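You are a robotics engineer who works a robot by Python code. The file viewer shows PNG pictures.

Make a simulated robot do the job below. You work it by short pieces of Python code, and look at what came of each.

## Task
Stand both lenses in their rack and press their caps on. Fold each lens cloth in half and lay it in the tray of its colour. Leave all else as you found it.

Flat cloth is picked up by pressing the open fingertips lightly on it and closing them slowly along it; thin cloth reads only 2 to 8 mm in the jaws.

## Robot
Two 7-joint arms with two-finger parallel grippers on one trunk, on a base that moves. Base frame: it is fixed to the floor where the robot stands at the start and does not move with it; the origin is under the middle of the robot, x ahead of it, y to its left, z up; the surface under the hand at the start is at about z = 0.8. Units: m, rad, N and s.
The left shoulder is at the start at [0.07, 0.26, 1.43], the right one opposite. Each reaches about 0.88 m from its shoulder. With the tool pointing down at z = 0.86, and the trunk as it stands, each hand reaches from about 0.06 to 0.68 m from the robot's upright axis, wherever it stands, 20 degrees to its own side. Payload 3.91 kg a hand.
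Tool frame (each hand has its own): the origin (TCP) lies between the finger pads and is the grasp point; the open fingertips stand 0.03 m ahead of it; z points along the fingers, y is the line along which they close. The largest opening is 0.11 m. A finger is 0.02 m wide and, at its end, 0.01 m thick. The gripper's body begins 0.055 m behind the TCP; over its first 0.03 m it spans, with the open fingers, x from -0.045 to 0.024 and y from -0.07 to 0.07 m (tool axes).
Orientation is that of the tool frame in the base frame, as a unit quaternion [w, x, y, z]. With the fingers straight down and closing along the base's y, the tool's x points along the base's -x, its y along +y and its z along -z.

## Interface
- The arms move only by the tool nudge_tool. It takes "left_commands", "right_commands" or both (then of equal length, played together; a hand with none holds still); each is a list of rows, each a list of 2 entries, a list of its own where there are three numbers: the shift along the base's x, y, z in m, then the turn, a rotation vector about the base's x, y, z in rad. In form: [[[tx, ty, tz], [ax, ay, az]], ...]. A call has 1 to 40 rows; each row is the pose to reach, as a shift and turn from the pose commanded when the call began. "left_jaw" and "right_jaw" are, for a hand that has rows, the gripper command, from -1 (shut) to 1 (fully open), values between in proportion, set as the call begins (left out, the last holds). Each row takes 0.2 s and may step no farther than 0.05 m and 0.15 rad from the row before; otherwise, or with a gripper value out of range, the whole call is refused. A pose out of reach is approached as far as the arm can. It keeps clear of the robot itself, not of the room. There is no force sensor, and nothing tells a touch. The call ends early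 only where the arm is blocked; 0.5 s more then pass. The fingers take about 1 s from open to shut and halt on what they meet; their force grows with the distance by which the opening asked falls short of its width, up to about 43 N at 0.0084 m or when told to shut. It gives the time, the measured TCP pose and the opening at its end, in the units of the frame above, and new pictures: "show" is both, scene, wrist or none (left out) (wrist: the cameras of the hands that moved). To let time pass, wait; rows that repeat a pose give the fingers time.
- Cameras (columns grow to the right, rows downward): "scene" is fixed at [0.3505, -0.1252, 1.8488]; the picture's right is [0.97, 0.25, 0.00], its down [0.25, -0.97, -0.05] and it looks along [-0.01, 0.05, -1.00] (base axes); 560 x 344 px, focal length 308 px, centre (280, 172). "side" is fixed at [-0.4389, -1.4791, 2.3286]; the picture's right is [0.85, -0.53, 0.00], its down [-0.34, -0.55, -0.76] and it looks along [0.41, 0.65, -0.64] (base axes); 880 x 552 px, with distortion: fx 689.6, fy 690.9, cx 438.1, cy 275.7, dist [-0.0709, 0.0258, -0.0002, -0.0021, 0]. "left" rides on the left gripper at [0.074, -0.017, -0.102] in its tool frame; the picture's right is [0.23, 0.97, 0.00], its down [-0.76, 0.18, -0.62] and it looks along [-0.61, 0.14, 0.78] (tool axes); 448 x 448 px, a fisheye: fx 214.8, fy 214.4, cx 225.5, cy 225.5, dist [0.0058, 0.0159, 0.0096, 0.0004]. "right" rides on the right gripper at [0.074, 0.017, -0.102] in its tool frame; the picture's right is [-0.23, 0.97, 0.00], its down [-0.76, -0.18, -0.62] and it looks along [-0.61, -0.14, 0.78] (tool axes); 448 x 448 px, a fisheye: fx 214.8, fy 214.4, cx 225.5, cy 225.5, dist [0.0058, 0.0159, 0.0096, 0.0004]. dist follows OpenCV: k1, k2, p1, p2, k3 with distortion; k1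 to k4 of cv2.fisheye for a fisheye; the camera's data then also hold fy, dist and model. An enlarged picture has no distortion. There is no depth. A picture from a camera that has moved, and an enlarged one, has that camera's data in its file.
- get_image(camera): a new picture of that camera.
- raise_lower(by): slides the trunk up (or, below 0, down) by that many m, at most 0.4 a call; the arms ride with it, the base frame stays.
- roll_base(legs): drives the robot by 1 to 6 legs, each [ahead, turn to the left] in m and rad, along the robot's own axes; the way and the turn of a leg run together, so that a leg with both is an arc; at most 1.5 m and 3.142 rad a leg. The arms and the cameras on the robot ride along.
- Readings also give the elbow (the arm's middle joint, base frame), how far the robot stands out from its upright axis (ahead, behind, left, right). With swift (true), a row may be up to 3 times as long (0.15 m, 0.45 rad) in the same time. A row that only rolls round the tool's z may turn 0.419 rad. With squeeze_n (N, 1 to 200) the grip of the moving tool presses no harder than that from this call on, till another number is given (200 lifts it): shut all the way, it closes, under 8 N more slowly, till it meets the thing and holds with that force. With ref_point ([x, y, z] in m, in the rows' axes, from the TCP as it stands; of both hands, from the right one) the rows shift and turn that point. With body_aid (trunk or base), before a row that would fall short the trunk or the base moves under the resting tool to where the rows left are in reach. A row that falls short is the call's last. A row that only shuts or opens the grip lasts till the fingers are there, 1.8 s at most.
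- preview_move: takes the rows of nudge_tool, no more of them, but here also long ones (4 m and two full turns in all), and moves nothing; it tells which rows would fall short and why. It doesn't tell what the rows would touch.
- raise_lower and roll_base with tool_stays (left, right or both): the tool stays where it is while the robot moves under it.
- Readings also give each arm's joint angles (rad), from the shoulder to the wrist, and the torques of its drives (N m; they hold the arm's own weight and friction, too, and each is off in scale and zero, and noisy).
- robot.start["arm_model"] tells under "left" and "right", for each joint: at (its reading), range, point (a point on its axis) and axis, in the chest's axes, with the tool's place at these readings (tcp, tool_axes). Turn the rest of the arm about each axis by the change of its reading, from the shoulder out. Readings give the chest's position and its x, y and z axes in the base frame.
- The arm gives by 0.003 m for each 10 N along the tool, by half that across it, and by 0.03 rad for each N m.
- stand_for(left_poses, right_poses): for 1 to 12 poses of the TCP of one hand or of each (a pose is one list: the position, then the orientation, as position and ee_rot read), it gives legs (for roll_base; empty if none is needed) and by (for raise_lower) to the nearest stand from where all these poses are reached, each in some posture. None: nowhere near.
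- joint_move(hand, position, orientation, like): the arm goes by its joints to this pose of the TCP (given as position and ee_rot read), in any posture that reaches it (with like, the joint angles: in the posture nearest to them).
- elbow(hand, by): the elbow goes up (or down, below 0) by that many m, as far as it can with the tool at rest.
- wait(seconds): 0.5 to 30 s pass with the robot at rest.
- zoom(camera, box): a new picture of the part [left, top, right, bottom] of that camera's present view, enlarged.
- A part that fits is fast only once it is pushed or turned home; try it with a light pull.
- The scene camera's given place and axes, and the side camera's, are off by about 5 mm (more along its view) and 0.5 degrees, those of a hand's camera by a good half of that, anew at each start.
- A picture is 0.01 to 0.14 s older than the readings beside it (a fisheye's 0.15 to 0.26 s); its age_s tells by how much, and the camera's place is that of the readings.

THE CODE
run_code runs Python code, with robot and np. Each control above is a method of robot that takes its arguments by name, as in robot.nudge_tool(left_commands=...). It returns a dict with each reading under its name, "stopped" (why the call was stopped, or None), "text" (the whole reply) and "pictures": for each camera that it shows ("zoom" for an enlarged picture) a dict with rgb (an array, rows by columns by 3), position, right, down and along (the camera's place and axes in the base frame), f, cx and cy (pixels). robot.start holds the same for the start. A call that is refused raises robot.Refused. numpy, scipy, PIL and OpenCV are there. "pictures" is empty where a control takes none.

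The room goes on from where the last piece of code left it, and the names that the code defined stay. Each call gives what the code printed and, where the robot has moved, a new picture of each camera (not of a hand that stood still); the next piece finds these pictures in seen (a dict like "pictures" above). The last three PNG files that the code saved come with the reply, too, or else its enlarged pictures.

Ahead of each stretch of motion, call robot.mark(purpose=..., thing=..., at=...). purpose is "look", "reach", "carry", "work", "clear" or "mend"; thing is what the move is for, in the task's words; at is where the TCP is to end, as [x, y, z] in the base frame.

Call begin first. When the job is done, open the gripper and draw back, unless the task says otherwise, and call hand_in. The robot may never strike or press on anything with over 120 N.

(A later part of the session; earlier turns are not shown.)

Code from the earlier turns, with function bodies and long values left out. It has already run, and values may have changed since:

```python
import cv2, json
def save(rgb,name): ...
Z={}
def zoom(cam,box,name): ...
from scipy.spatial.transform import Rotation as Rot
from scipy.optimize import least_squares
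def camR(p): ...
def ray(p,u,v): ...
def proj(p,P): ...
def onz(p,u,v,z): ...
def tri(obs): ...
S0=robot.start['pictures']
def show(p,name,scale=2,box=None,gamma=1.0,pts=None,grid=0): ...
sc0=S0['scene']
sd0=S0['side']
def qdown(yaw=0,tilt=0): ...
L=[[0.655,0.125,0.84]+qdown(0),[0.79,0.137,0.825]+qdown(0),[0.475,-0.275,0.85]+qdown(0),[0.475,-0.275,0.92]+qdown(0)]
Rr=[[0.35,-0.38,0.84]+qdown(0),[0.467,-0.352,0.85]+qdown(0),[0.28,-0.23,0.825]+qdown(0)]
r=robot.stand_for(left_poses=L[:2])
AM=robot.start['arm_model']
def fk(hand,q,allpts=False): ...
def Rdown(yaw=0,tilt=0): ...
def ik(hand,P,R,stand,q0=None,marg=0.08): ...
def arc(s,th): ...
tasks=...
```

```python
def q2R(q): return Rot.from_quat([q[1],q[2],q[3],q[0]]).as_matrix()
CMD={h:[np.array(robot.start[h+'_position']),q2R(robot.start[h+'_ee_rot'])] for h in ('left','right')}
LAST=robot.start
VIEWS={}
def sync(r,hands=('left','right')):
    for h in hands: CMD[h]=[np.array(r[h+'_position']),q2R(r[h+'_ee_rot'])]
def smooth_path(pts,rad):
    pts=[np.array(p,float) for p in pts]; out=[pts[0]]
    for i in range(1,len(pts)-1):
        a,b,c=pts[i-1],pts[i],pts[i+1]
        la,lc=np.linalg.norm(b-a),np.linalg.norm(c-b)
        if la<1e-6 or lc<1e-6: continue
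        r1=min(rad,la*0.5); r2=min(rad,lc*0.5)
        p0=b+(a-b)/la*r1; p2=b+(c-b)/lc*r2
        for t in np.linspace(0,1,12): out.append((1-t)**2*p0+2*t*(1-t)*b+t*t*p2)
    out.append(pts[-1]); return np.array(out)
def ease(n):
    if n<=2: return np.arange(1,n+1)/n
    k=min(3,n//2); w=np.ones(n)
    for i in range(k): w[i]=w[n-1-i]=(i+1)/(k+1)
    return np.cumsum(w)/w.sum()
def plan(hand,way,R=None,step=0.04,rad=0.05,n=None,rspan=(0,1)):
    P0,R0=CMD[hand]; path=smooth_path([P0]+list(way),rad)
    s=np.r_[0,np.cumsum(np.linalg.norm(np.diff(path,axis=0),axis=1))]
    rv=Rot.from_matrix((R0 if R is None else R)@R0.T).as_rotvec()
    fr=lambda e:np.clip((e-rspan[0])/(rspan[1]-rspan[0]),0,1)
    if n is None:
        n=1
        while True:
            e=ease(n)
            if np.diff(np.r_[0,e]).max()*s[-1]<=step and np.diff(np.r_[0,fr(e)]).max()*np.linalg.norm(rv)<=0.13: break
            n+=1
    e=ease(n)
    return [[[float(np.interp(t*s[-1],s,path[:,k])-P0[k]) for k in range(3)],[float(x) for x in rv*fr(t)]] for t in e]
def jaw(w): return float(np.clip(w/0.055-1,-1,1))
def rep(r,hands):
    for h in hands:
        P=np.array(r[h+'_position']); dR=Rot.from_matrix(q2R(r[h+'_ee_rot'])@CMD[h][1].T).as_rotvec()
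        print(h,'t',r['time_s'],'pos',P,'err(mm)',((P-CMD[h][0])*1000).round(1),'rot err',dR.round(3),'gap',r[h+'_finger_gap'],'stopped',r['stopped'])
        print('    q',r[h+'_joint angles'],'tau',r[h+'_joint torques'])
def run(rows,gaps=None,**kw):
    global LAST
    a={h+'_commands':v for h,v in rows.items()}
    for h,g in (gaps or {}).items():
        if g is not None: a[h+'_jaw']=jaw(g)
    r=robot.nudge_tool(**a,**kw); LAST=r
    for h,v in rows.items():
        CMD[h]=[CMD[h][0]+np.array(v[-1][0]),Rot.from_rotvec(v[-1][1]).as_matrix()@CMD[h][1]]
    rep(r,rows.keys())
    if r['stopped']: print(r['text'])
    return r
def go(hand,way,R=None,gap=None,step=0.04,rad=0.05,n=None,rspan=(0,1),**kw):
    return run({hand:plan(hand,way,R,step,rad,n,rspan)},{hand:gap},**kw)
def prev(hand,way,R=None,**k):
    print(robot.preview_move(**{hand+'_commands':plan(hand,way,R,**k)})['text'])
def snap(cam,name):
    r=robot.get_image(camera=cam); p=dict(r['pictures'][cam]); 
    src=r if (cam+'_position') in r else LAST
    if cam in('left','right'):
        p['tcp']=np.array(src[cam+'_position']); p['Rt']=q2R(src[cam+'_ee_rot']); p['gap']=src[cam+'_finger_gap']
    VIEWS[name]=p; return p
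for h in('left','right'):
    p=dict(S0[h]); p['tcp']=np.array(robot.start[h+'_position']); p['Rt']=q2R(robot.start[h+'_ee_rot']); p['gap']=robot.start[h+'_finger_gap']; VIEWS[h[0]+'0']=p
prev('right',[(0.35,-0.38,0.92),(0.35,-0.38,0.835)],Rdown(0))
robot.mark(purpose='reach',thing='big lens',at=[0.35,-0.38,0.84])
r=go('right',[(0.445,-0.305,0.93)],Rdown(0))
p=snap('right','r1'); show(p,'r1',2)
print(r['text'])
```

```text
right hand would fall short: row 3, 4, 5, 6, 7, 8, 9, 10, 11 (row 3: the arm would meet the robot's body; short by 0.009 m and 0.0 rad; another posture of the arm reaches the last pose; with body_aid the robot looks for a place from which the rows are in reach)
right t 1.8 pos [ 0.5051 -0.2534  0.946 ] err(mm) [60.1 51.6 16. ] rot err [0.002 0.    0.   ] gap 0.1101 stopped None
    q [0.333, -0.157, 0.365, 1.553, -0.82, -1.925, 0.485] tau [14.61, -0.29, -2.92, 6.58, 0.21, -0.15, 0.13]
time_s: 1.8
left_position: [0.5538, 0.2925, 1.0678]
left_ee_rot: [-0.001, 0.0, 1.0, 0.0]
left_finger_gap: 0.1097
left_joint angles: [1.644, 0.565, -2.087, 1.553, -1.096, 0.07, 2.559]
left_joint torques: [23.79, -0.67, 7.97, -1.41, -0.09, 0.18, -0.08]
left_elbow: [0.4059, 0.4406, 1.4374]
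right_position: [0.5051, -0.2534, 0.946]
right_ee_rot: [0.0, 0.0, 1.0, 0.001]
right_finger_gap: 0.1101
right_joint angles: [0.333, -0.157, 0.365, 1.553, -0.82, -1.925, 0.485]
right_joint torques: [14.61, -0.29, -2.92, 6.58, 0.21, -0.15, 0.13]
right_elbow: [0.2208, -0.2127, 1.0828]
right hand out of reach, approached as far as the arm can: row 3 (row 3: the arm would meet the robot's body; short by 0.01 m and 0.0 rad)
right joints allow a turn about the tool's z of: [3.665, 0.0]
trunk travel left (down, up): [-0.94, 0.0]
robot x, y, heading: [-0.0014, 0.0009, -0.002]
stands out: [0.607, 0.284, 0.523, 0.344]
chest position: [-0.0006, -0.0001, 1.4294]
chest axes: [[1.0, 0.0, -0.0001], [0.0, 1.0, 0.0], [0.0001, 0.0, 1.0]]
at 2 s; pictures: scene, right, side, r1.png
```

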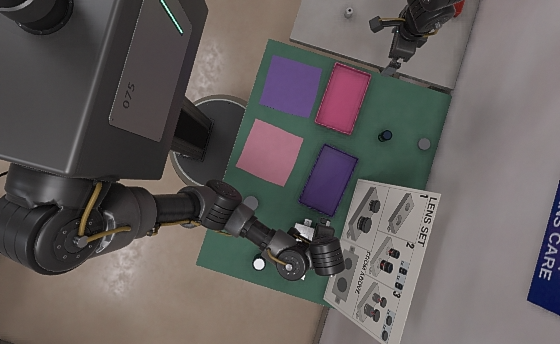

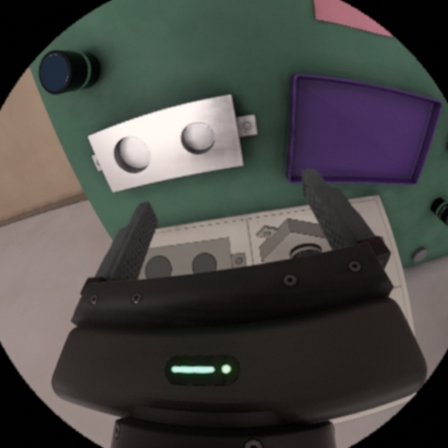

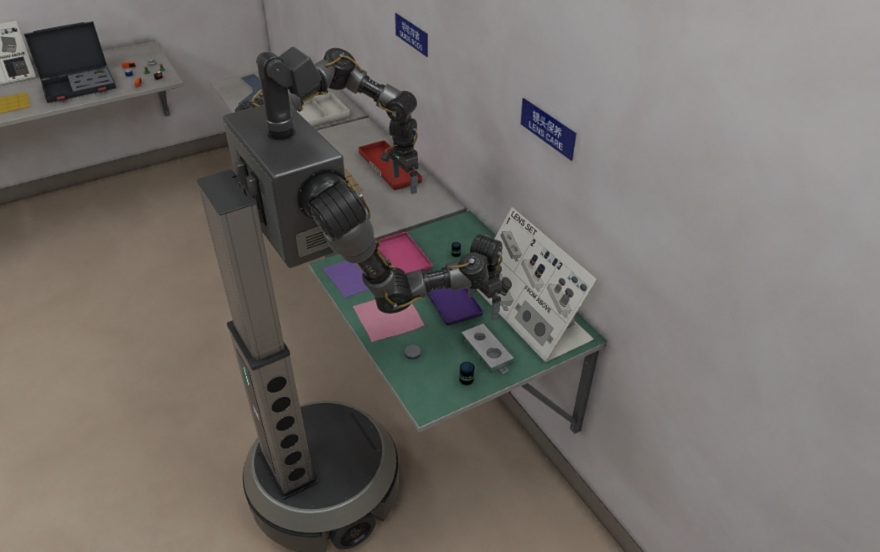

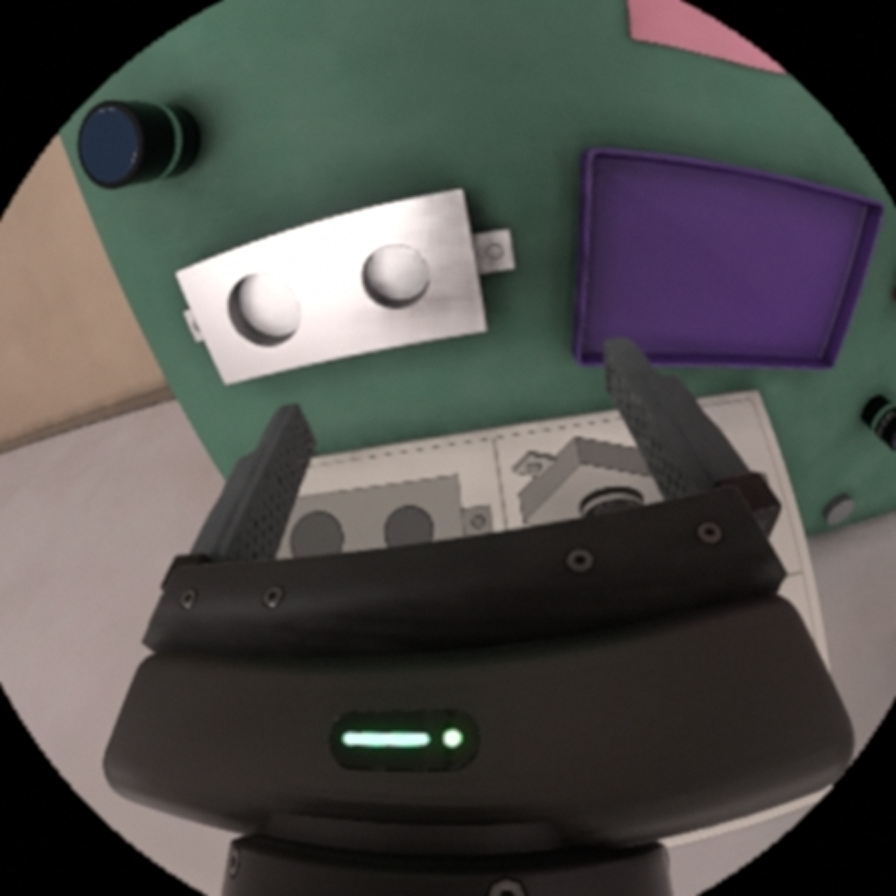

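```python
sync(LAST,['right'])
def zat(cam,P,r,name,base=None):
    p=base or snap(cam,'_tmp')
    P=np.array(P,float); o=np.array(p['position']); d=P-o; d/=np.linalg.norm(d)
    a=np.cross(d,[0.3,0.5,0.1]); a/=np.linalg.norm(a); b=np.cross(d,a)
    uv=proj(p,[P+r*(np.cos(t)*a+np.sin(t)*b) for t in np.linspace(0,6.28,24)])
    H,W=p['rgb'].shape[:2]
    box=[int(max(0,uv[:,0].min())),int(max(0,uv[:,1].min())),int(min(W,uv[:,0].max()+1)),int(min(H,uv[:,1].max()+1))]
    z=dict(robot.zoom(camera=cam,box=box)['pictures']['zoom'])
    for k in('tcp','Rt','gap'):
        if k in p: z[k]=p[k]
    z['cam']=cam; VIEWS[name]=z; return z
def montage(names,out,scale=1,gamma=1.0):
    ims=[VIEWS[n]['rgb'] if isinstance(n,str) else n for n in names]
    H=max(i.shape[0] for i in ims)
    im=np.hstack([np.pad(i,((0,H-i.shape[0]),(0,0),(0,0))) for i in ims])
    if gamma!=1: im=(255*(im/255.)**gamma).astype(np.uint8)
    if scale!=1: im=cv2.resize(im,None,fx=scale,fy=scale,interpolation=cv2.INTER_CUBIC)
    save(im,out+'.png')
b=VIEWS['r1']
zat('right',(0.472,-0.358,0.818),0.033,'r1_bp',b); zat('right',(0.477,-0.275,0.818),0.028,'r1_sp',b); zat('right',(0.353,-0.385,0.84),0.04,'r1_bl',b)
zat('right',(0.475,-0.315,0.818),0.10,'r1_rack',b)
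montage(['r1_bp','r1_sp','r1_bl','r1_rack'],'m')
def manifold(hand,P,R,stand,N=60):
    rg=np.array(AM[hand]['range']); out=[]; rs=np.random.RandomState(0)
    for i in range(N):
        q0=rs.uniform(rg[:,0]*0.8,rg[:,1]*0.8); q0[3]=1.4; q0[0]=rs.uniform(0,1.5); q0[1]=rs.uniform(0,1.2); q0[2]=rs.uniform(-2.3,0)
        q,e,el=ik(hand,P,R,stand,q0,marg=0.03)
        if e<1e-3: out.append((q,el,np.minimum(q-rg[:,0],rg[:,1]-q).min()))
    out.sort(key=lambda t:-t[0][2]); return out
for q,el,m in manifold('right',(0.352,-0.384,0.91),Rdown(0),(0,0,0,0),40): print(q.round(2),el.round(2),round(m,2))
```

```text
[ 0.28 -0.29  1.17  1.83 -1.31 -1.96  0.13] [ 0.19 -0.18  1.08] 0.05
[ 0.1  -0.22  0.85  1.88 -0.82 -1.87 -0.06] [ 0.13 -0.2   1.06] 0.13
[ 0.07 -0.2   0.79  1.89 -0.7  -1.86 -0.11] [ 0.12 -0.21  1.06] 0.15
[-0.1   0.06  0.25  1.91  0.32 -1.84 -0.55] [ 0.06 -0.29  1.05] 0.17
[-0.1   0.12  0.16  1.9   0.5  -1.85 -0.63] [ 0.06 -0.31  1.05] 0.16
[-0.1   0.15  0.1   1.89  0.62 -1.85 -0.68] [ 0.06 -0.32  1.06] 0.15
[-0.09  0.26 -0.07  1.87  0.94 -1.89 -0.82] [ 0.07 -0.36  1.06] 0.12
[-0.06  0.33 -0.17  1.85  1.12 -1.92 -0.89] [ 0.08 -0.38  1.07] 0.09
[-0.03  0.4  -0.3   1.83  1.31 -1.96 -0.96] [ 0.09 -0.4   1.08] 0.05
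[-0.01  0.43 -0.36  1.82  1.4  -1.98 -0.99] [ 0.09 -0.41  1.08] 0.03
[-0.01  0.43 -0.36  1.82  1.4  -1.98 -0.99] [ 0.09 -0.41  1.08] 0.03
[-0.01  0.43 -0.36  1.82  1.4  -1.98 -0.99] [ 0.09 -0.41  1.08] 0.03
[ 0.37  0.91 -0.77  1.81 -1.44 -0.67  2.14] [ 0.18 -0.54  1.2 ] 0.03
[ 0.37  0.91 -0.77  1.81 -1.44 -0.67  2.14] [ 0.18 -0.54  1.2 ] 0.03
[ 0.37  0.91 -0.77  1.81 -1.44 -0.67  2.14] [ 0.18 -0.54  1.2 ] 0.03
[ 0.37  0.91 -0.77  1.81 -1.43 -0.67  2.14] [ 0.18 -0.54  1.2 ] 0.03
[ 0.38  0.91 -0.79  1.81 -1.43 -0.66  2.15] [ 0.18 -0.55  1.21] 0.04
[ 0.39  0.92 -0.81  1.82 -1.41 -0.66  2.15] [ 0.18 -0.55  1.21] 0.05
[ 0.41  0.92 -0.83  1.82 -1.4  -0.65  2.15] [ 0.19 -0.55  1.21] 0.06
[ 0.46  0.95 -0.94  1.82 -1.35 -0.63  2.17] [ 0.19 -0.55  1.22] 0.12
[ 0.47  0.95 -0.95  1.82 -1.34 -0.62  2.17] [ 0.19 -0.55  1.22] 0.13
[ 0.49  0.96 -0.98  1.83 -1.32 -0.61  2.18] [ 0.2  -0.56  1.23] 0.14
[ 0.71  1.01 -1.34  1.85 -1.16 -0.55  2.24] [ 0.22 -0.56  1.26] 0.31
[ 0.79  1.01 -1.45  1.85 -1.1  -0.53  2.26] [ 0.23 -0.57  1.27] 0.36
[ 0.79  1.01 -1.45  1.85 -1.1  -0.53  2.26] [ 0.23 -0.57  1.27] 0.36
[ 0.8   1.01 -1.48  1.85 -1.09 -0.52  2.26] [ 0.23 -0.57  1.28] 0.37
[ 0.86  1.02 -1.56  1.86 -1.06 -0.51  2.28] [ 0.24 -0.57  1.28] 0.41
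[ 0.88  1.01 -1.6   1.86 -1.04 -0.5   2.28] [ 0.24 -0.57  1.29] 0.42
[ 0.91  1.01 -1.64  1.86 -1.02 -0.5   2.29] [ 0.25 -0.57  1.29] 0.44
[ 0.95  1.01 -1.7   1.86 -1.   -0.49  2.3 ] [ 0.25 -0.56  1.29] 0.47
[ 0.98  1.01 -1.75  1.87 -0.98 -0.48  2.31] [ 0.26 -0.56  1.3 ] 0.49
[ 1.08  0.99 -1.9   1.87 -0.9  -0.46  2.34] [ 0.27 -0.56  1.31] 0.56
at 2 s; pictures: m.png
```

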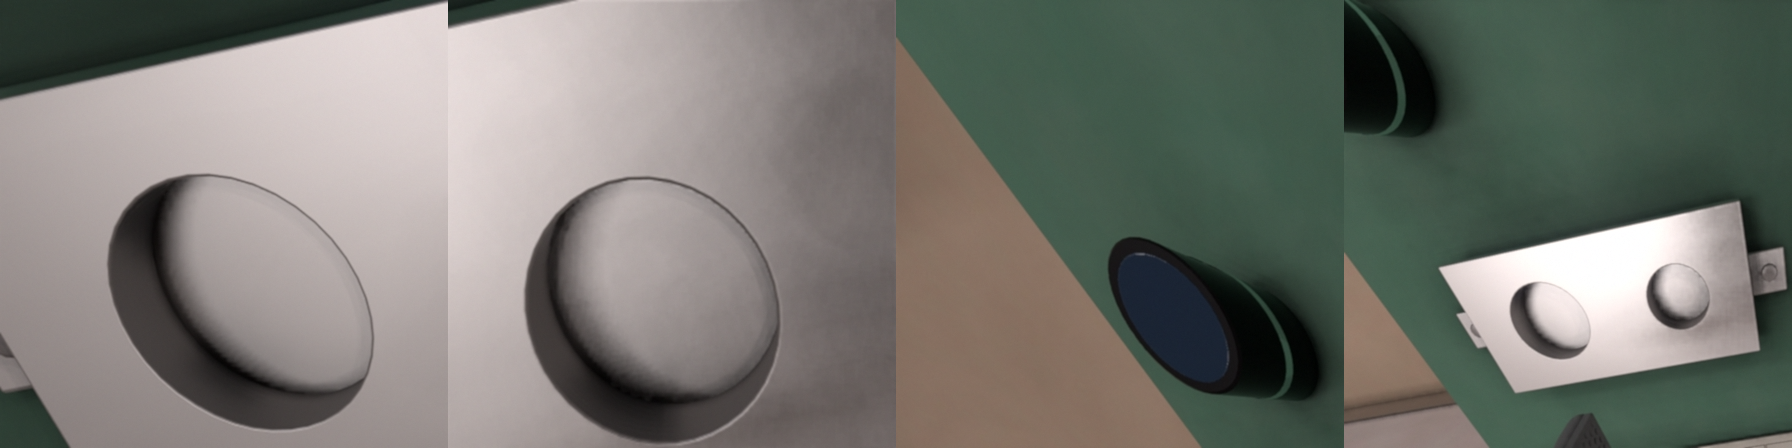

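```python
qc=np.array(LAST['right_joint angles'])
for tgt,seed in [((0.352,-0.384,0.93),[1.08,0.99,-1.9,1.87,-0.9,-0.46,2.34]),((0.352,-0.384,0.93),[0.8,1.01,-1.48,1.85,-1.09,-0.52,2.26])]:
    qt,e,el=ik('right',tgt,Rdown(0),(0,0,0,0),seed); print(qt.round(2),e,el)
    for t in np.linspace(0,1,11):
        P,R,pts,ax=fk('right',qc+(qt-qc)*t,True); c=np.array([0,0,1.43])
        print(round(t,1),(P+c).round(3),'z',R[:,2].round(2),'x',R[:,0].round(2),'wrist',(pts[5]+c).round(2),'elbow',(pts[3]+c).round(2))
prev('right',[(0.352,-0.384,0.93),(0.352,-0.384,0.84)],Rdown(0))
prev('right',[(0.45,-0.38,0.90),(0.352,-0.384,0.90)],Rdown(-0.4))
prev('right',[(0.45,-0.38,0.90),(0.352,-0.384,0.90)],Rdown(0.4))
```

```text
[ 1.12  1.01 -1.89  1.93 -0.96 -0.45  2.38] 1.8210656369185804e-06 [ 0.2677 -0.5662  1.3231]
0.0 [ 0.504 -0.254  0.947] z [ 0.  0. -1.] x [-1.  0. -0.] wrist [ 0.5  -0.25  1.14] elbow [ 0.22 -0.21  1.08]
0.1 [ 0.576 -0.249  1.007] z [ 0.27 -0.1  -0.96] x [-0.96 -0.01 -0.27] wrist [ 0.52 -0.23  1.19] elbow [ 0.25 -0.25  1.1 ]
0.2 [ 0.623 -0.228  1.06 ] z [ 0.49 -0.12 -0.87] x [-0.87 -0.07 -0.48] wrist [ 0.53 -0.21  1.22] elbow [ 0.27 -0.29  1.11]
0.3 [ 0.646 -0.2    1.095] z [ 0.64 -0.08 -0.77] x [-0.77 -0.14 -0.62] wrist [ 0.53 -0.18  1.24] elbow [ 0.3  -0.32  1.13]
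0.4 [ 0.649 -0.174  1.107] z [ 0.71 -0.01 -0.7 ] x [-0.69 -0.21 -0.7 ] wrist [ 0.51 -0.17  1.24] elbow [ 0.31 -0.36  1.15]
0.5 [ 0.635 -0.16   1.095] z [ 0.72  0.07 -0.69] x [-0.66 -0.26 -0.71] wrist [ 0.5  -0.17  1.23] elbow [ 0.32 -0.4   1.18]
0.6 [ 0.606 -0.167  1.063] z [ 0.67  0.13 -0.73] x [-0.68 -0.3  -0.67] wrist [ 0.48 -0.19  1.2 ] elbow [ 0.32 -0.43  1.21]
0.7 [ 0.564 -0.198  1.022] z [ 0.56  0.14 -0.81] x [-0.76 -0.31 -0.58] wrist [ 0.46 -0.22  1.18] elbow [ 0.32 -0.47  1.24]
0.8 [ 0.509 -0.25   0.98 ] z [ 0.41  0.11 -0.9 ] x [-0.86 -0.27 -0.43] wrist [ 0.43 -0.27  1.15] elbow [ 0.31 -0.5   1.27]
0.9 [ 0.438 -0.316  0.947] z [ 0.22  0.05 -0.97] x [-0.96 -0.17 -0.23] wrist [ 0.4  -0.33  1.13] elbow [ 0.29 -0.54  1.3 ]
1.0 [ 0.352 -0.384  0.93 ] z [ 0. -0. -1.] x [-1. -0. -0.] wrist [ 0.35 -0.38  1.12] elbow [ 0.27 -0.57  1.32]
[ 0.84  1.03 -1.47  1.91 -1.15 -0.51  2.32] 2.2373742410363263e-06 [ 0.235  -0.5699  1.2851]
0.0 [ 0.504 -0.254  0.947] z [ 0.  0. -1.] x [-1.  0. -0.] wrist [ 0.5  -0.25  1.14] elbow [ 0.22 -0.21  1.08]
0.1 [ 0.562 -0.263  0.991] z [ 0.23 -0.1  -0.97] x [-0.97  0.   -0.23] wrist [ 0.52 -0.24  1.18] elbow [ 0.24 -0.25  1.09]
0.2 [ 0.602 -0.258  1.031] z [ 0.42 -0.14 -0.9 ] x [-0.91 -0.04 -0.42] wrist [ 0.52 -0.23  1.2 ] elbow [ 0.26 -0.29  1.1 ]
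0.3 [ 0.624 -0.244  1.058] z [ 0.56 -0.12 -0.82] x [-0.83 -0.09 -0.56] wrist [ 0.52 -0.22  1.21] elbow [ 0.27 -0.33  1.12]
0.4 [ 0.629 -0.228  1.069] z [ 0.64 -0.07 -0.76] x [-0.76 -0.15 -0.63] wrist [ 0.51 -0.22  1.21] elbow [ 0.28 -0.37  1.13]
0.5 [ 0.618 -0.219  1.061] z [ 0.66  0.   -0.75] x [-0.74 -0.19 -0.65] wrist [ 0.49 -0.22  1.2 ] elbow [ 0.28 -0.41  1.15]
0.6 [ 0.592 -0.222  1.039] z [ 0.62  0.06 -0.78] x [-0.75 -0.22 -0.62] wrist [ 0.47 -0.23  1.19] elbow [ 0.29 -0.44  1.18]
0.7 [ 0.553 -0.242  1.007] z [ 0.53  0.09 -0.84] x [-0.81 -0.23 -0.54] wrist [ 0.45 -0.26  1.17] elbow [ 0.28 -0.48  1.2 ]
0.8 [ 0.499 -0.278  0.973] z [ 0.39  0.08 -0.92] x [-0.89 -0.21 -0.4 ] wrist [ 0.42 -0.29  1.15] elbow [ 0.27 -0.51  1.23]
0.9 [ 0.432 -0.328  0.945] z [ 0.21  0.05 -0.98] x [-0.97 -0.13 -0.22] wrist [ 0.39 -0.34  1.13] elbow [ 0.26 -0.54  1.26]
1.0 [ 0.352 -0.384  0.93 ] z [ 0. -0. -1.] x [-1. -0. -0.] wrist [ 0.35 -0.38  1.12] elbow [ 0.23 -0.57  1.29]
right hand would fall short: row 1, 2, 3, 4, 5, 6, 7, 8, 9, 10 (row 1: the arm would meet the robot's body; short by 0.01 m and 0.0 rad; another posture of the arm reaches the last pose; with body_aid the robot looks for a place from which the rows are in reach)
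every row is in reach
right hand would fall short: row 1, 2, 3, 4, 5, 6, 7, 8, 9 (row 1: the arm would meet the robot's body; short by 0.01 m and 0.017 rad; another posture of the arm reaches the last pose; with body_aid the robot looks for a place from which the rows are in reach)
at 2 s; pictures: scene, side
```

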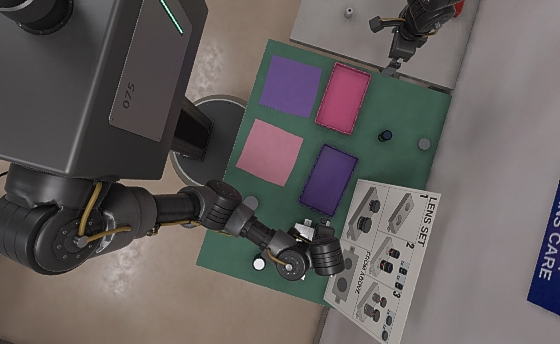

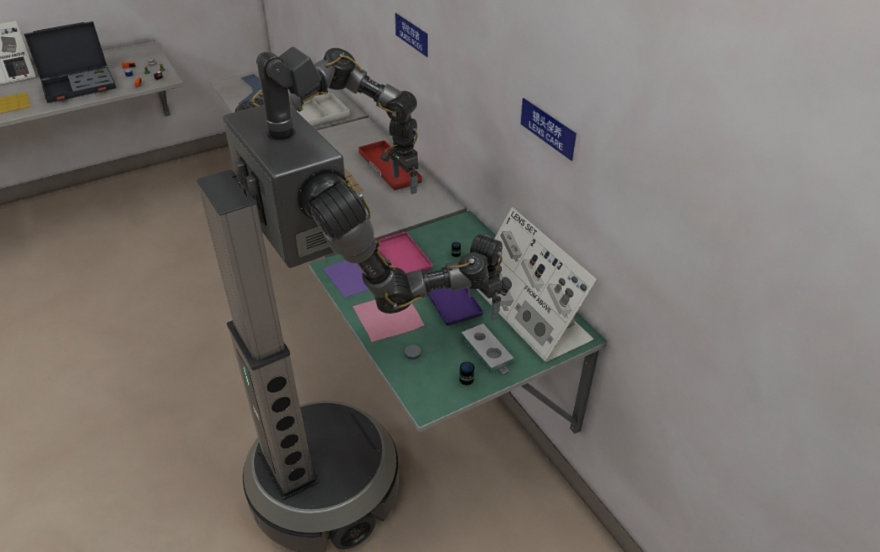

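```python
from scipy.ndimage import map_coordinates, gaussian_filter, gaussian_filter1d
for n in ('r_rack','r_rack2','r_small'):
    z=dict(Z[n]); z.update(tcp=VIEWS['r0']['tcp'],Rt=VIEWS['r0']['Rt'],gap=VIEWS['r0']['gap'],cam='right'); VIEWS[n]=z
z=dict(Z['l_small']); z.update(tcp=VIEWS['l0']['tcp'],Rt=VIEWS['l0']['Rt'],gap=VIEWS['l0']['gap'],cam='left'); VIEWS['l_small']=z
for n in ('r0','r1'): VIEWS[n]['cam']='right'
VIEWS['l0']['cam']='left'
for n in ('r0','r1','r1_bp','r_rack','l0'):
    p=VIEWS[n]; print(n,p['Rt'].T@(p['position']-p['tcp']),Rot.from_matrix(p['Rt'].T@camR(p)).as_rotvec())
def rays(p,uv):
    uv=np.atleast_2d(uv).astype(float)
    if p.get('model') is None:
        d=np.c_[(uv[:,0]-p['cx'])/p['f'],(uv[:,1]-p['cy'])/p.get('fy',p['f']),np.ones(len(uv))]@camR(p).T
        return d/np.linalg.norm(d,axis=1)[:,None]
    return np.array([ray(p,*q)[1] for q in uv])
def onzs(p,uv,z):
    d=rays(p,uv); o=np.array(p['position']); return o+d*((z-o[2])/d[:,2])[:,None]
def ortho(p,c,half,z,n=400):
    g=np.linspace(-half,half,n); X,Y=np.meshgrid(c[0]+g,c[1]-g)
    uv=proj(p,np.c_[X.ravel(),Y.ravel(),np.full(X.size,z)])
    return cv2.remap(p['rgb'],uv[:,0].reshape(n,n).astype(np.float32),uv[:,1].reshape(n,n).astype(np.float32),cv2.INTER_CUBIC)
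def fitcirc(xy,c0,r0,fixr=False,fs=0.0002):
    if fixr:
        f=lambda a:np.hypot(xy[:,0]-a[0],xy[:,1]-a[1])-r0
        s=least_squares(f,c0[:2],loss='cauchy',f_scale=fs,x_scale=1e-3); return s.x,r0,f(s.x)
    f=lambda a:np.hypot(xy[:,0]-a[0],xy[:,1]-a[1])-a[2]
    s=least_squares(f,[c0[0],c0[1],r0],loss='cauchy',f_scale=fs,x_scale=1e-3); return s.x[:2],s.x[2],f(s.x)
def edge_circle(p,c,r,ws=(0.004,0.0015,0.0008),pol=0,arcs=None,chan=None,fixr=False,N=120,gam=0.5,keep=0.0004):
    im=(p['rgb']/255.)**gam
    g=im.mean(2) if chan is None else im@np.array(chan,float)
    g=gaussian_filter(g,0.8); c=np.array(c,float)
    th=np.linspace(0,2*np.pi,N,endpoint=False)
    if arcs is not None:
        th=np.concatenate([np.radians(np.arange(a,b,360/N)) for a,b in arcs])
    H,W=g.shape
    for w in ws:
        t=np.linspace(-w,w,41); pts=[]
        for a in th:
            P=c+np.outer(r+t,[np.cos(a),np.sin(a),0]); uv=proj(p,P)
            if uv.min()<2 or uv[:,0].max()>W-3 or uv[:,1].max()>H-3: continue
            v=map_coordinates(g,[uv[:,1],uv[:,0]],order=1); d=gaussian_filter1d(v,1.2,order=1)
            d=np.abs(d) if pol==0 else d*pol
            i=int(np.argmax(d))
            if i<2 or i>38: continue
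            s=0.5*(d[i-1]-d[i+1])/(d[i-1]-2*d[i]+d[i+1]-1e-12)
            pts.append(c+(r+t[i]+s*(t[1]-t[0]))*np.array([np.cos(a),np.sin(a),0]))
        pts=np.array(pts); cc,r,res=fitcirc(pts[:,:2],c,r,fixr); c[:2]=cc
    ok=np.abs(res)<keep
    return dict(c=c,r=r,uv=proj(p,pts[ok]),rms=float(np.sqrt(np.mean(res[ok]**2))),n=int(ok.sum()),N=len(pts))
def draw(p,fits,scale=1,gamma=0.7,extra=None):
    im=(255*(p['rgb']/255.)**gamma).astype(np.uint8); im=cv2.resize(im,None,fx=scale,fy=scale,interpolation=cv2.INTER_CUBIC)
    for f in fits:
        for q in f['uv']: cv2.circle(im,(int(round((q[0]+.5)*scale-.5)),int(round((q[1]+.5)*scale-.5))),1,(255,255,0),-1)
    for uv in (extra or []):
        for q in uv: cv2.circle(im,(int(round((q[0]+.5)*scale-.5)),int(round((q[1]+.5)*scale-.5))),1,(255,0,0),-1)
    return im
print('lens',tri([(VIEWS['r_rack'],74,123),(VIEWS['r1_bl'],277,317)]))
print('bp',tri([(VIEWS['r_rack2'],209,299),(VIEWS['r1_bp'],242,303)]))
print('sp',tri([(VIEWS['r_rack2'],325,274),(VIEWS['r1_sp'],205,311)]))
for a,b in [((96,243),(95,267)),((187,374),(172,393)),((371,173),(396,201)),((408,330),(415,350))]: print(tri([(VIEWS['r_rack2'],*a),(VIEWS['r1_rack'],*b)]))
```

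```text
r0 [ 0.0734  0.0175 -0.1032] [-0.4773 -0.6045  1.7231]
r1 [ 0.0743  0.0157 -0.1047] [-0.4766 -0.6052  1.7231]
r1_bp [ 0.0743  0.0157 -0.1047] [-0.4766 -0.6052  1.7231]
r_rack [ 0.0734  0.0175 -0.1032] [-0.4773 -0.6045  1.7231]
l0 [ 0.0712 -0.0176 -0.1033] [-0.5666 -0.4503  1.2875]
lens (array([ 0.3594, -0.3892,  0.8569]), [0.0009, 0.0009])
bp (array([ 0.479 , -0.3614,  0.8216]), [0.0013, 0.0013])
sp (array([ 0.4836, -0.2805,  0.8213]), [0.0011, 0.0011])
(array([ 0.4375, -0.4072,  0.8217]), [0.001, 0.001])
(array([ 0.5185, -0.4102,  0.8229]), [0.0013, 0.0013])
(array([ 0.4463, -0.2349,  0.8202]), [0.0009, 0.0009])
(array([ 0.5271, -0.2394,  0.8212]), [0.001, 0.001])
at 2 s; pictures: none, as the robot has not moved
```

```python
HE={'right':dict(t=np.array([0.074,0.017,-0.103]),w=np.zeros(3)),'left':dict(t=np.array([0.074,-0.017,-0.103]),w=np.zeros(3))}
RC0={'right':Rot.from_rotvec([-0.477,-0.6048,1.7231]).as_matrix(),'left':Rot.from_rotvec([-0.5666,-0.4503,1.2875]).as_matrix()}
def fix(p,he=None):
    if isinstance(p,str): p=VIEWS[p]
    he=he or HE[p['cam']]; q=dict(p)
    Rc=camR(p); Rt=Rc@RC0[p['cam']].T
    R=Rc@Rot.from_rotvec(he['w']).as_matrix()
    q['position']=p['tcp']+Rt@he['t']+p.get('dp',0); q['right'],q['down'],q['along']=R.T; q['Rt']=Rt
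    return q
print('lens',tri([(fix('r_rack'),74,123),(fix('r1_bl'),277,317)]))
print('bp',tri([(fix('r_rack2'),209,299),(fix('r1_bp'),242,303)]))
for a,b in [((96,243),(95,267)),((187,374),(172,393)),((371,173),(396,201)),((408,330),(415,350))]: print(tri([(fix('r_rack2'),*a),(fix('r1_rack'),*b)]))
def quat(R):
    q=Rot.from_matrix(R).as_quat(); return [float(q[3]),float(q[0]),float(q[1]),float(q[2])]
tgt=(0.358,-0.388,0.915); Rg=Rdown(0.35)
qt,e,el=ik('right',tgt,Rg,(0,0,0,0),[0.8,1.01,-1.48,1.85,-1.09,-0.52,2.0]); print(qt.round(2),e,el)
for t in np.linspace(0,1,11):
    P,R,pts,ax=fk('right',qc+(qt-qc)*t,True); c=np.array([0,0,1.43])
    print(round(t,1),(P+c).round(3),'tips',(P+c+R@[0,0.06,0.03]).round(3),(P+c+R@[0,-0.06,0.03]).round(3))
```

```text
lens (array([ 0.3644, -0.3794,  0.867 ]), [0.0002, 0.0002])
bp (array([ 0.4779, -0.3561,  0.8289]), [0.0004, 0.0004])
(array([ 0.4379, -0.3995,  0.83  ]), [0.0001, 0.0001])
(array([ 0.5163, -0.4039,  0.8292]), [0.0003, 0.0003])
(array([ 0.4462, -0.234 ,  0.8274]), [0.0005, 0.0005])
(array([ 0.5249, -0.2385,  0.8265]), [0.0004, 0.0004])
[ 0.82  1.02 -1.48  1.85 -1.1  -0.5   1.91] 0.00021057417979829463 [ 0.2364 -0.5665  1.2796]
0.0 [ 0.504 -0.254  0.947] tips [ 0.504 -0.194  0.918] [ 0.504 -0.314  0.917]
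0.1 [ 0.561 -0.261  0.989] tips [ 0.567 -0.204  0.954] [ 0.568 -0.324  0.966]
0.2 [ 0.601 -0.255  1.025] tips [ 0.61  -0.2    0.988] [ 0.616 -0.319  1.008]
0.3 [ 0.623 -0.242  1.05 ] tips [ 0.633 -0.187  1.013] [ 0.646 -0.304  1.037]
0.4 [ 0.629 -0.227  1.058] tips [ 0.636 -0.172  1.021] [ 0.658 -0.287  1.049]
0.5 [ 0.618 -0.219  1.049] tips [ 0.621 -0.163  1.012] [ 0.654 -0.275  1.04 ]
0.6 [ 0.594 -0.223  1.026] tips [ 0.59  -0.167  0.989] [ 0.633 -0.276  1.015]
0.7 [ 0.555 -0.244  0.993] tips [ 0.544 -0.188  0.957] [ 0.596 -0.294  0.979]
0.8 [ 0.502 -0.281  0.959] tips [ 0.486 -0.226  0.925] [ 0.541 -0.331  0.939]
0.9 [ 0.436 -0.331  0.931] tips [ 0.417 -0.276  0.899] [ 0.468 -0.384  0.905]
1.0 [ 0.358 -0.388  0.915] tips [ 0.337 -0.332  0.885] [ 0.378 -0.444  0.885]
at 2 s; pictures: none, as the robot has not moved
```

```python
tgt=[0.358,-0.386,0.92]
qt,e,el=ik('right',tgt,Rg,(0,0,0,0),qt)
robot.mark(purpose='reach',thing='big lens',at=[0.36,-0.385,0.845])
r=robot.joint_move(hand='right',position=tgt,orientation=quat(Rg),like=[float(x) for x in qt]); LAST=r
print(r['text'])
CMD['right']=[np.array(tgt),Rg]; rep(r,['right'])
p=snap('right','r2'); p['cam']='right'; show(p,'r2',2)
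print(p['Rt'].T@(p['position']-p['tcp']))
```

```text
time_s: 5.2
left_position: [0.5539, 0.2925, 1.0676]
left_ee_rot: [-0.001, 0.0, 1.0, 0.0]
left_finger_gap: 0.1097
left_joint angles: [1.641, 0.565, -2.087, 1.55, -1.093, 0.068, 2.557]
left_joint torques: [24.37, -0.95, 7.92, -1.43, -0.2, 0.22, -0.11]
left_elbow: [0.4048, 0.4383, 1.4427]
right_position: [0.3587, -0.3873, 0.9188]
right_ee_rot: [0.002, -0.175, 0.985, 0.0]
right_finger_gap: 0.1101
right_joint angles: [0.791, 1.021, -1.422, 1.861, -1.138, -0.515, 1.909]
right_joint torques: [12.92, 10.35, 4.99, 2.65, 0.03, 0.0, 0.06]
right_elbow: [0.2324, -0.568, 1.2772]
trunk travel left (down, up): [-0.94, 0.0]
robot x, y, heading: [-0.0014, 0.0009, -0.002]
stands out: [0.607, 0.284, 0.523, 0.64]
chest position: [-0.0001, 0.0, 1.4319]
chest axes: [[1.0, 0.0, -0.0002], [0.0, 1.0, 0.0], [0.0002, 0.0, 1.0]]
right t 5.2 pos [ 0.3587 -0.3873  0.9188] err(mm) [ 0.7 -1.3 -1.2] rot err [ 0.001 -0.004  0.002] gap 0.1101 stopped None
    q [0.791, 1.021, -1.422, 1.861, -1.138, -0.515, 1.909] tau [12.92, 10.35, 4.99, 2.65, 0.03, 0.0, 0.06]
[ 0.0745  0.0177 -0.1048]
at 5 s; pictures: scene, right, side, r2.png
```

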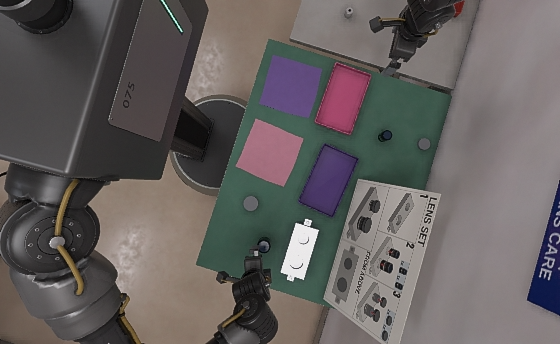

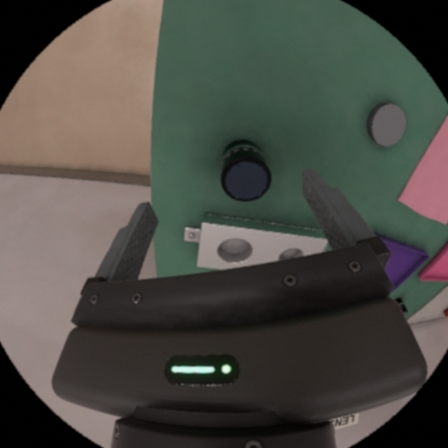

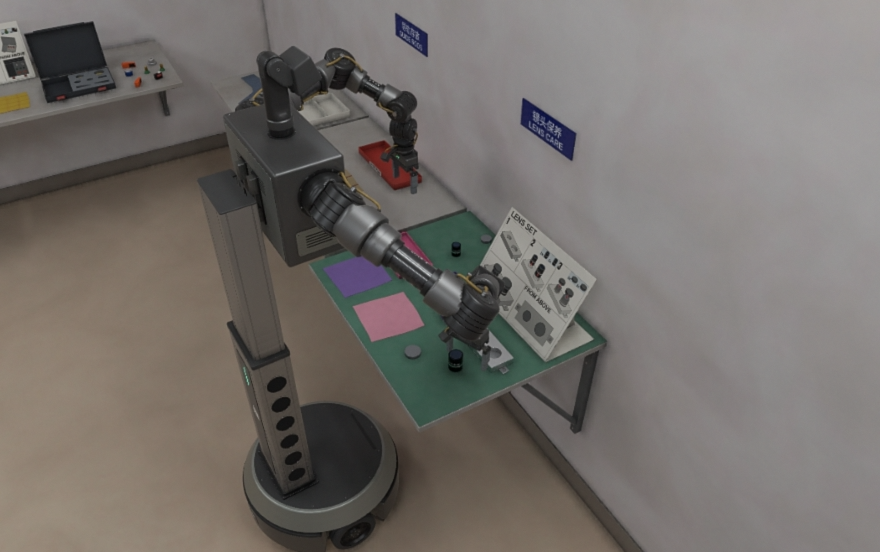

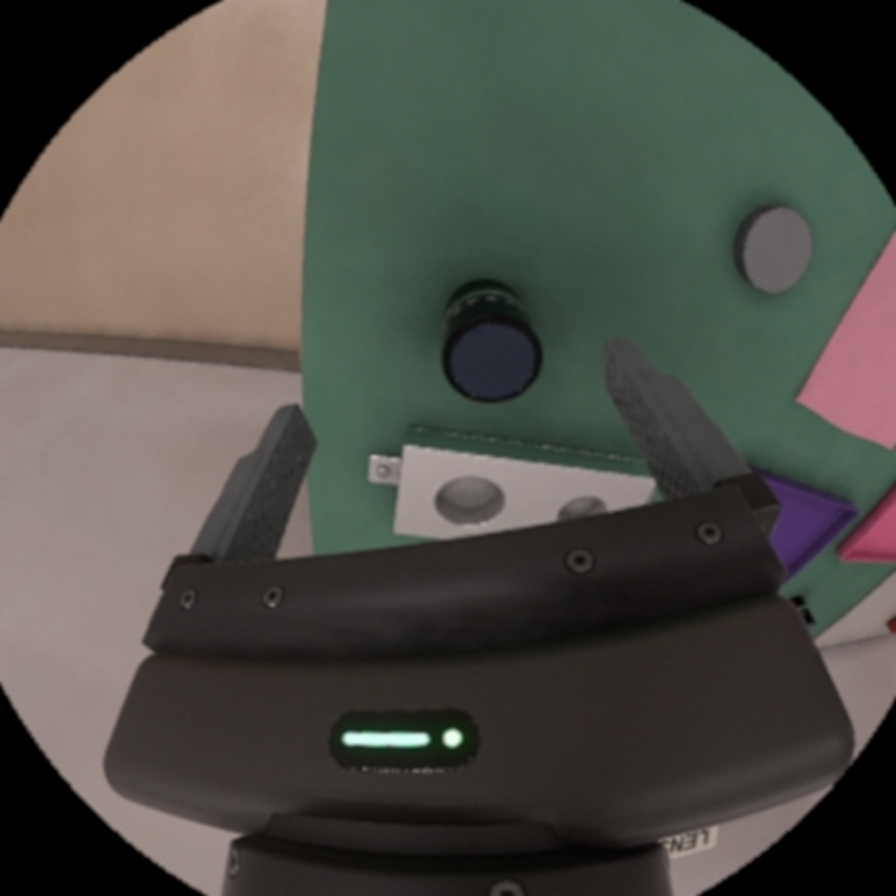

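```python
b=fix('r2'); b0=VIEWS['r2']
def zbox(cam,box,name,base):
    z=dict(robot.zoom(camera=cam,box=box)['pictures']['zoom'])
    for k in('tcp','Rt','gap'): z[k]=base[k]
    z['cam']=cam; VIEWS[name]=z; return z
zbox('right',[208,135,283,210],'r2_bl',b0); zbox('right',[178,200,268,290],'r2_bp',b0); zbox('right',[352,90,422,160],'r2_bc',b0)
zbox('right',[108,190,178,260],'r2_fa',b0); zbox('right',[285,160,355,230],'r2_fb',b0); zbox('right',[262,210,337,285],'r2_sp',b0)
montage(['r2_bl','r2_bp','r2_bc'],'m1',gamma=0.7); montage(['r2_fa','r2_fb','r2_sp'],'m2',gamma=0.7)
zoom('scene',[232,185,332,290],'sc_rack')
```

```text
sc_rack (344, 560, 3) 1008.5 273.4 -42.6
at 5 s; pictures: m1.png, m2.png, sc_rack.png
```

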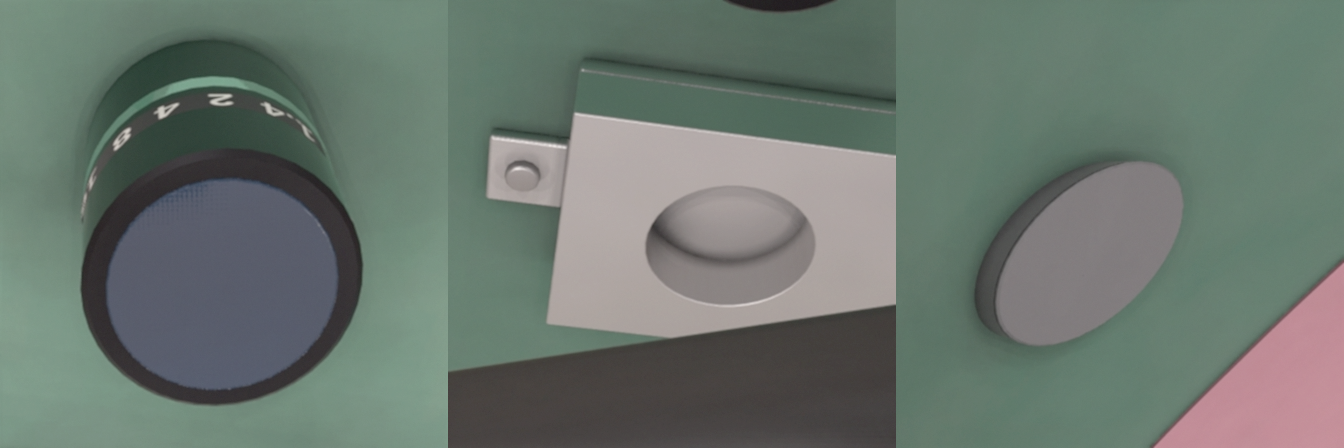

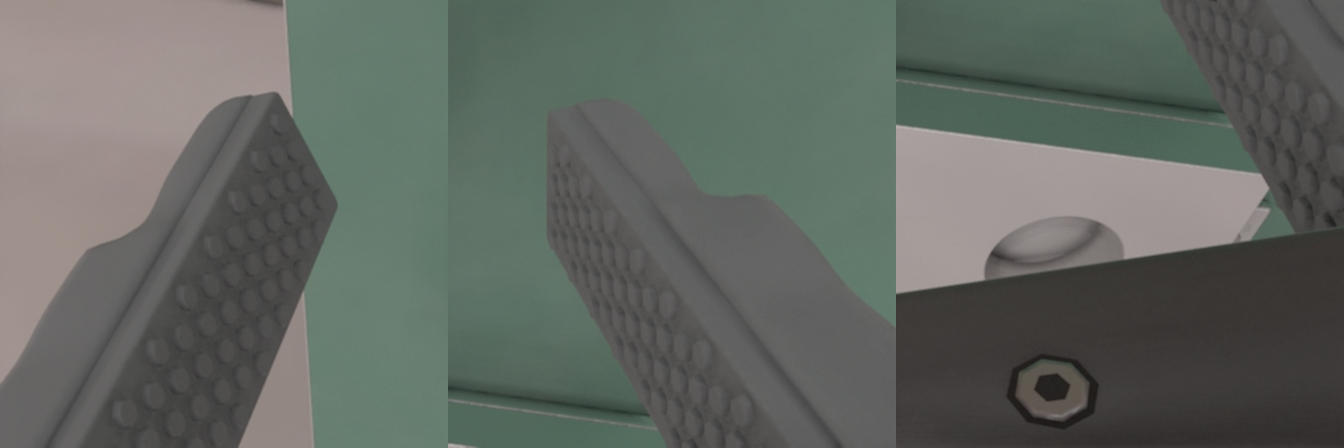

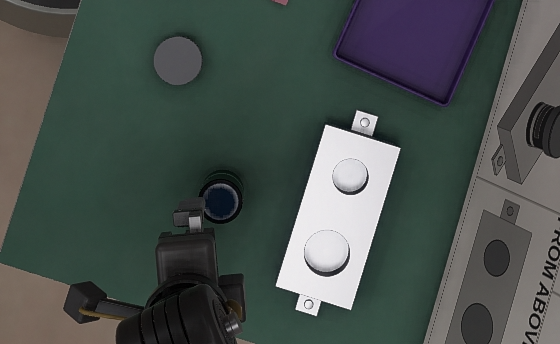

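```python
print('lens',tri([(fix('r_rack'),74,123),(fix('r1_bl'),277,317),(fix('r2_bl'),222,283)]))
print('lens own',tri([(VIEWS['r_rack'],74,123),(VIEWS['r1_bl'],277,317),(VIEWS['r2_bl'],222,283)]))
print('c1',tri([(fix('r_rack2'),96,243),(fix('r1_rack'),95,267),(fix('r2_bp'),127,114)]))
print('c1 own',tri([(VIEWS['r_rack2'],96,243),(VIEWS['r1_rack'],95,267),(VIEWS['r2_bp'],127,114)]))
print('c2',tri([(fix('r_rack2'),187,374),(fix('r1_rack'),172,393),(fix('r2_bp'),99.5,323)]))
print('c2 own',tri([(VIEWS['r_rack2'],187,374),(VIEWS['r1_rack'],172,393),(VIEWS['r2_bp'],99.5,323)]))
F={}
def ef(name,view,uv,z,r,**k):
    p=fix(view); c=onz(p,*uv,z); f=edge_circle(p,c,r,**k); f['view']=view; F[(name,view)]=f
    print(name,view,f['c'],'r %.5f rms %.5f'%(f['r'],f['rms']),f['n'],f['N']); return draw(p,[f])
zr=0.822; zl=0.858
a=[ef('bp','r_rack2',(209,299),zr,0.023,pol=1),ef('bp','r1_bp',(242,303),zr,0.023,pol=1),ef('bp','r2_bp',(283,244),zr,0.023,pol=1),ef('sp','r1_sp',(205,311),zr,0.018,pol=1)]
ef('sp','r_rack2',(325,274),zr,0.018,pol=1)
montage(a,'m1')
a=[ef('bg',v,uv,zl,0.018,pol=-1,chan=(-1,0,1.5),ws=(0.002,0.001,0.0008)) for v,uv in [('r_rack',(74,123)),('r1_bl',(277,317)),('r2_bl',(222,283))]]
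montage(a,'m2')
```

```text
lens (array([ 0.3629, -0.3753,  0.8684]), [0.0034, 0.0036, 0.0069])
lens own (array([ 0.3628, -0.3751,  0.8695]), [0.0037, 0.0048, 0.0079])
c1 (array([ 0.438 , -0.4037,  0.8255]), [0.001, 0.0006, 0.0013])
c1 own (array([ 0.438 , -0.4035,  0.8267]), [0.0014, 0.001, 0.0006])
c2 (array([ 0.5176, -0.4077,  0.825 ]), [0.0008, 0.0005, 0.0006])
c2 own (array([ 0.5176, -0.4074,  0.8263]), [0.0013, 0.0013, 0.0001])
bp r_rack2 [ 0.4791 -0.3607  0.822 ] r 0.02365 rms 0.00019 105 120
bp r1_bp [ 0.4808 -0.3607  0.822 ] r 0.02369 rms 0.00006 120 120
bp r2_bp [ 0.4839 -0.3595  0.822 ] r 0.02342 rms 0.00009 120 120
sp r1_sp [ 0.4847 -0.2799  0.822 ] r 0.01863 rms 0.00005 112 112
sp r_rack2 [ 0.4829 -0.2797  0.822 ] r 0.01871 rms 0.00017 112 120
bg r_rack [ 0.3614 -0.3871  0.858 ] r 0.01802 rms 0.00017 116 120
bg r1_bl [ 0.3627 -0.387   0.858 ] r 0.01801 rms 0.00011 120 120
bg r2_bl [ 0.3634 -0.3691  0.858 ] r 0.01799 rms 0.00004 120 120
at 5 s; pictures: m1.png, m2.png
```

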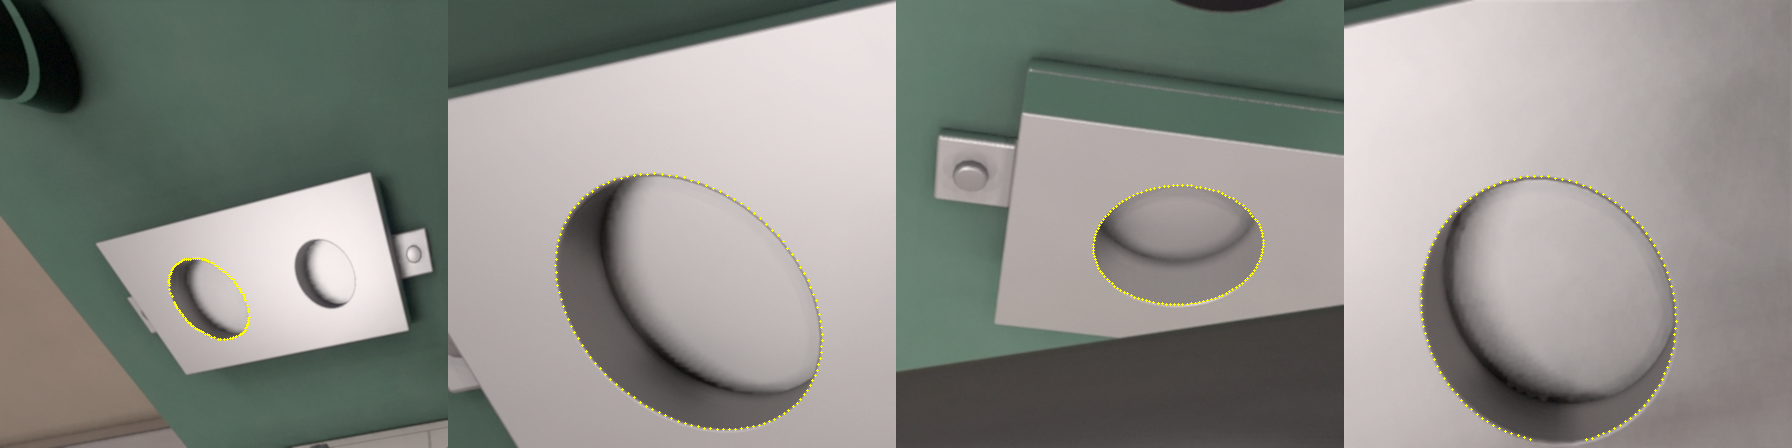

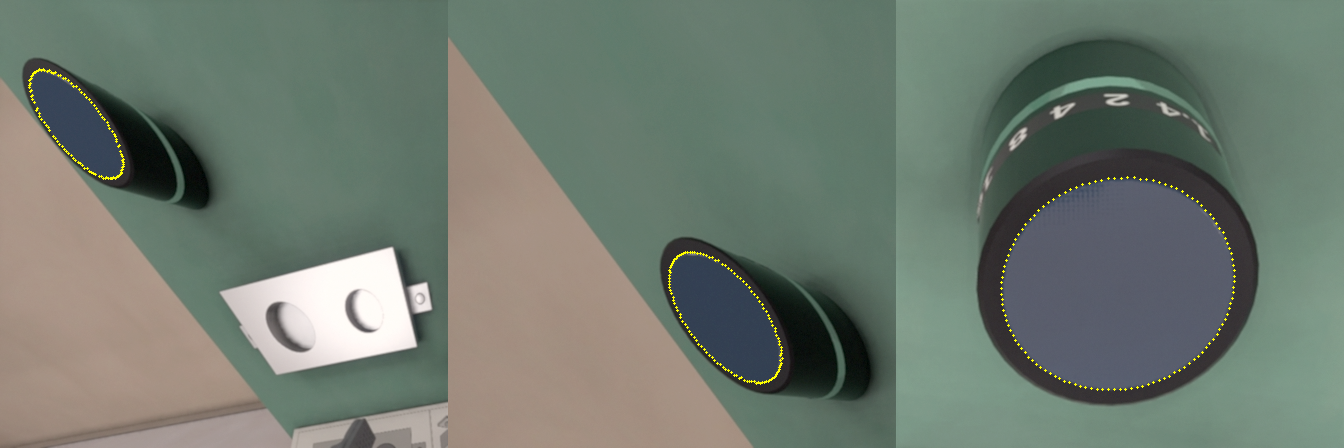

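```python
zoom('side',[420,325,510,390],'sd_big2')
zoom('scene',[235,228,295,272],'sc_big2')
print('scene now',onz(Z['sc_rack'],221,202,0.85),'scene before',onz(Z['sc_big'],191.5,189,0.85))
print('hand now',onz(fix('r2'),246,179,0.858), 'cap',onz(fix('r2_bc'),194,253,0.81),onz(Z['sc_rack'],178,60,0.80))
p=snap('right','r2b'); show(p,'r2b',2)
```

```text
sd_big2 (548, 880, 3) 5800.7 212.6 -414.4
sc_big2 (344, 560, 3) 2406.5 397.3 -437.8
scene now [ 0.3486 -0.3218  0.85  ] scene before [ 0.3472 -0.3791  0.85  ]
hand now [ 0.3611 -0.37    0.858 ] cap [ 0.2824 -0.2102  0.81  ] [ 0.2684 -0.2021  0.8   ]
at 5 s; pictures: sd_big2.png, sc_big2.png, r2b.png
```

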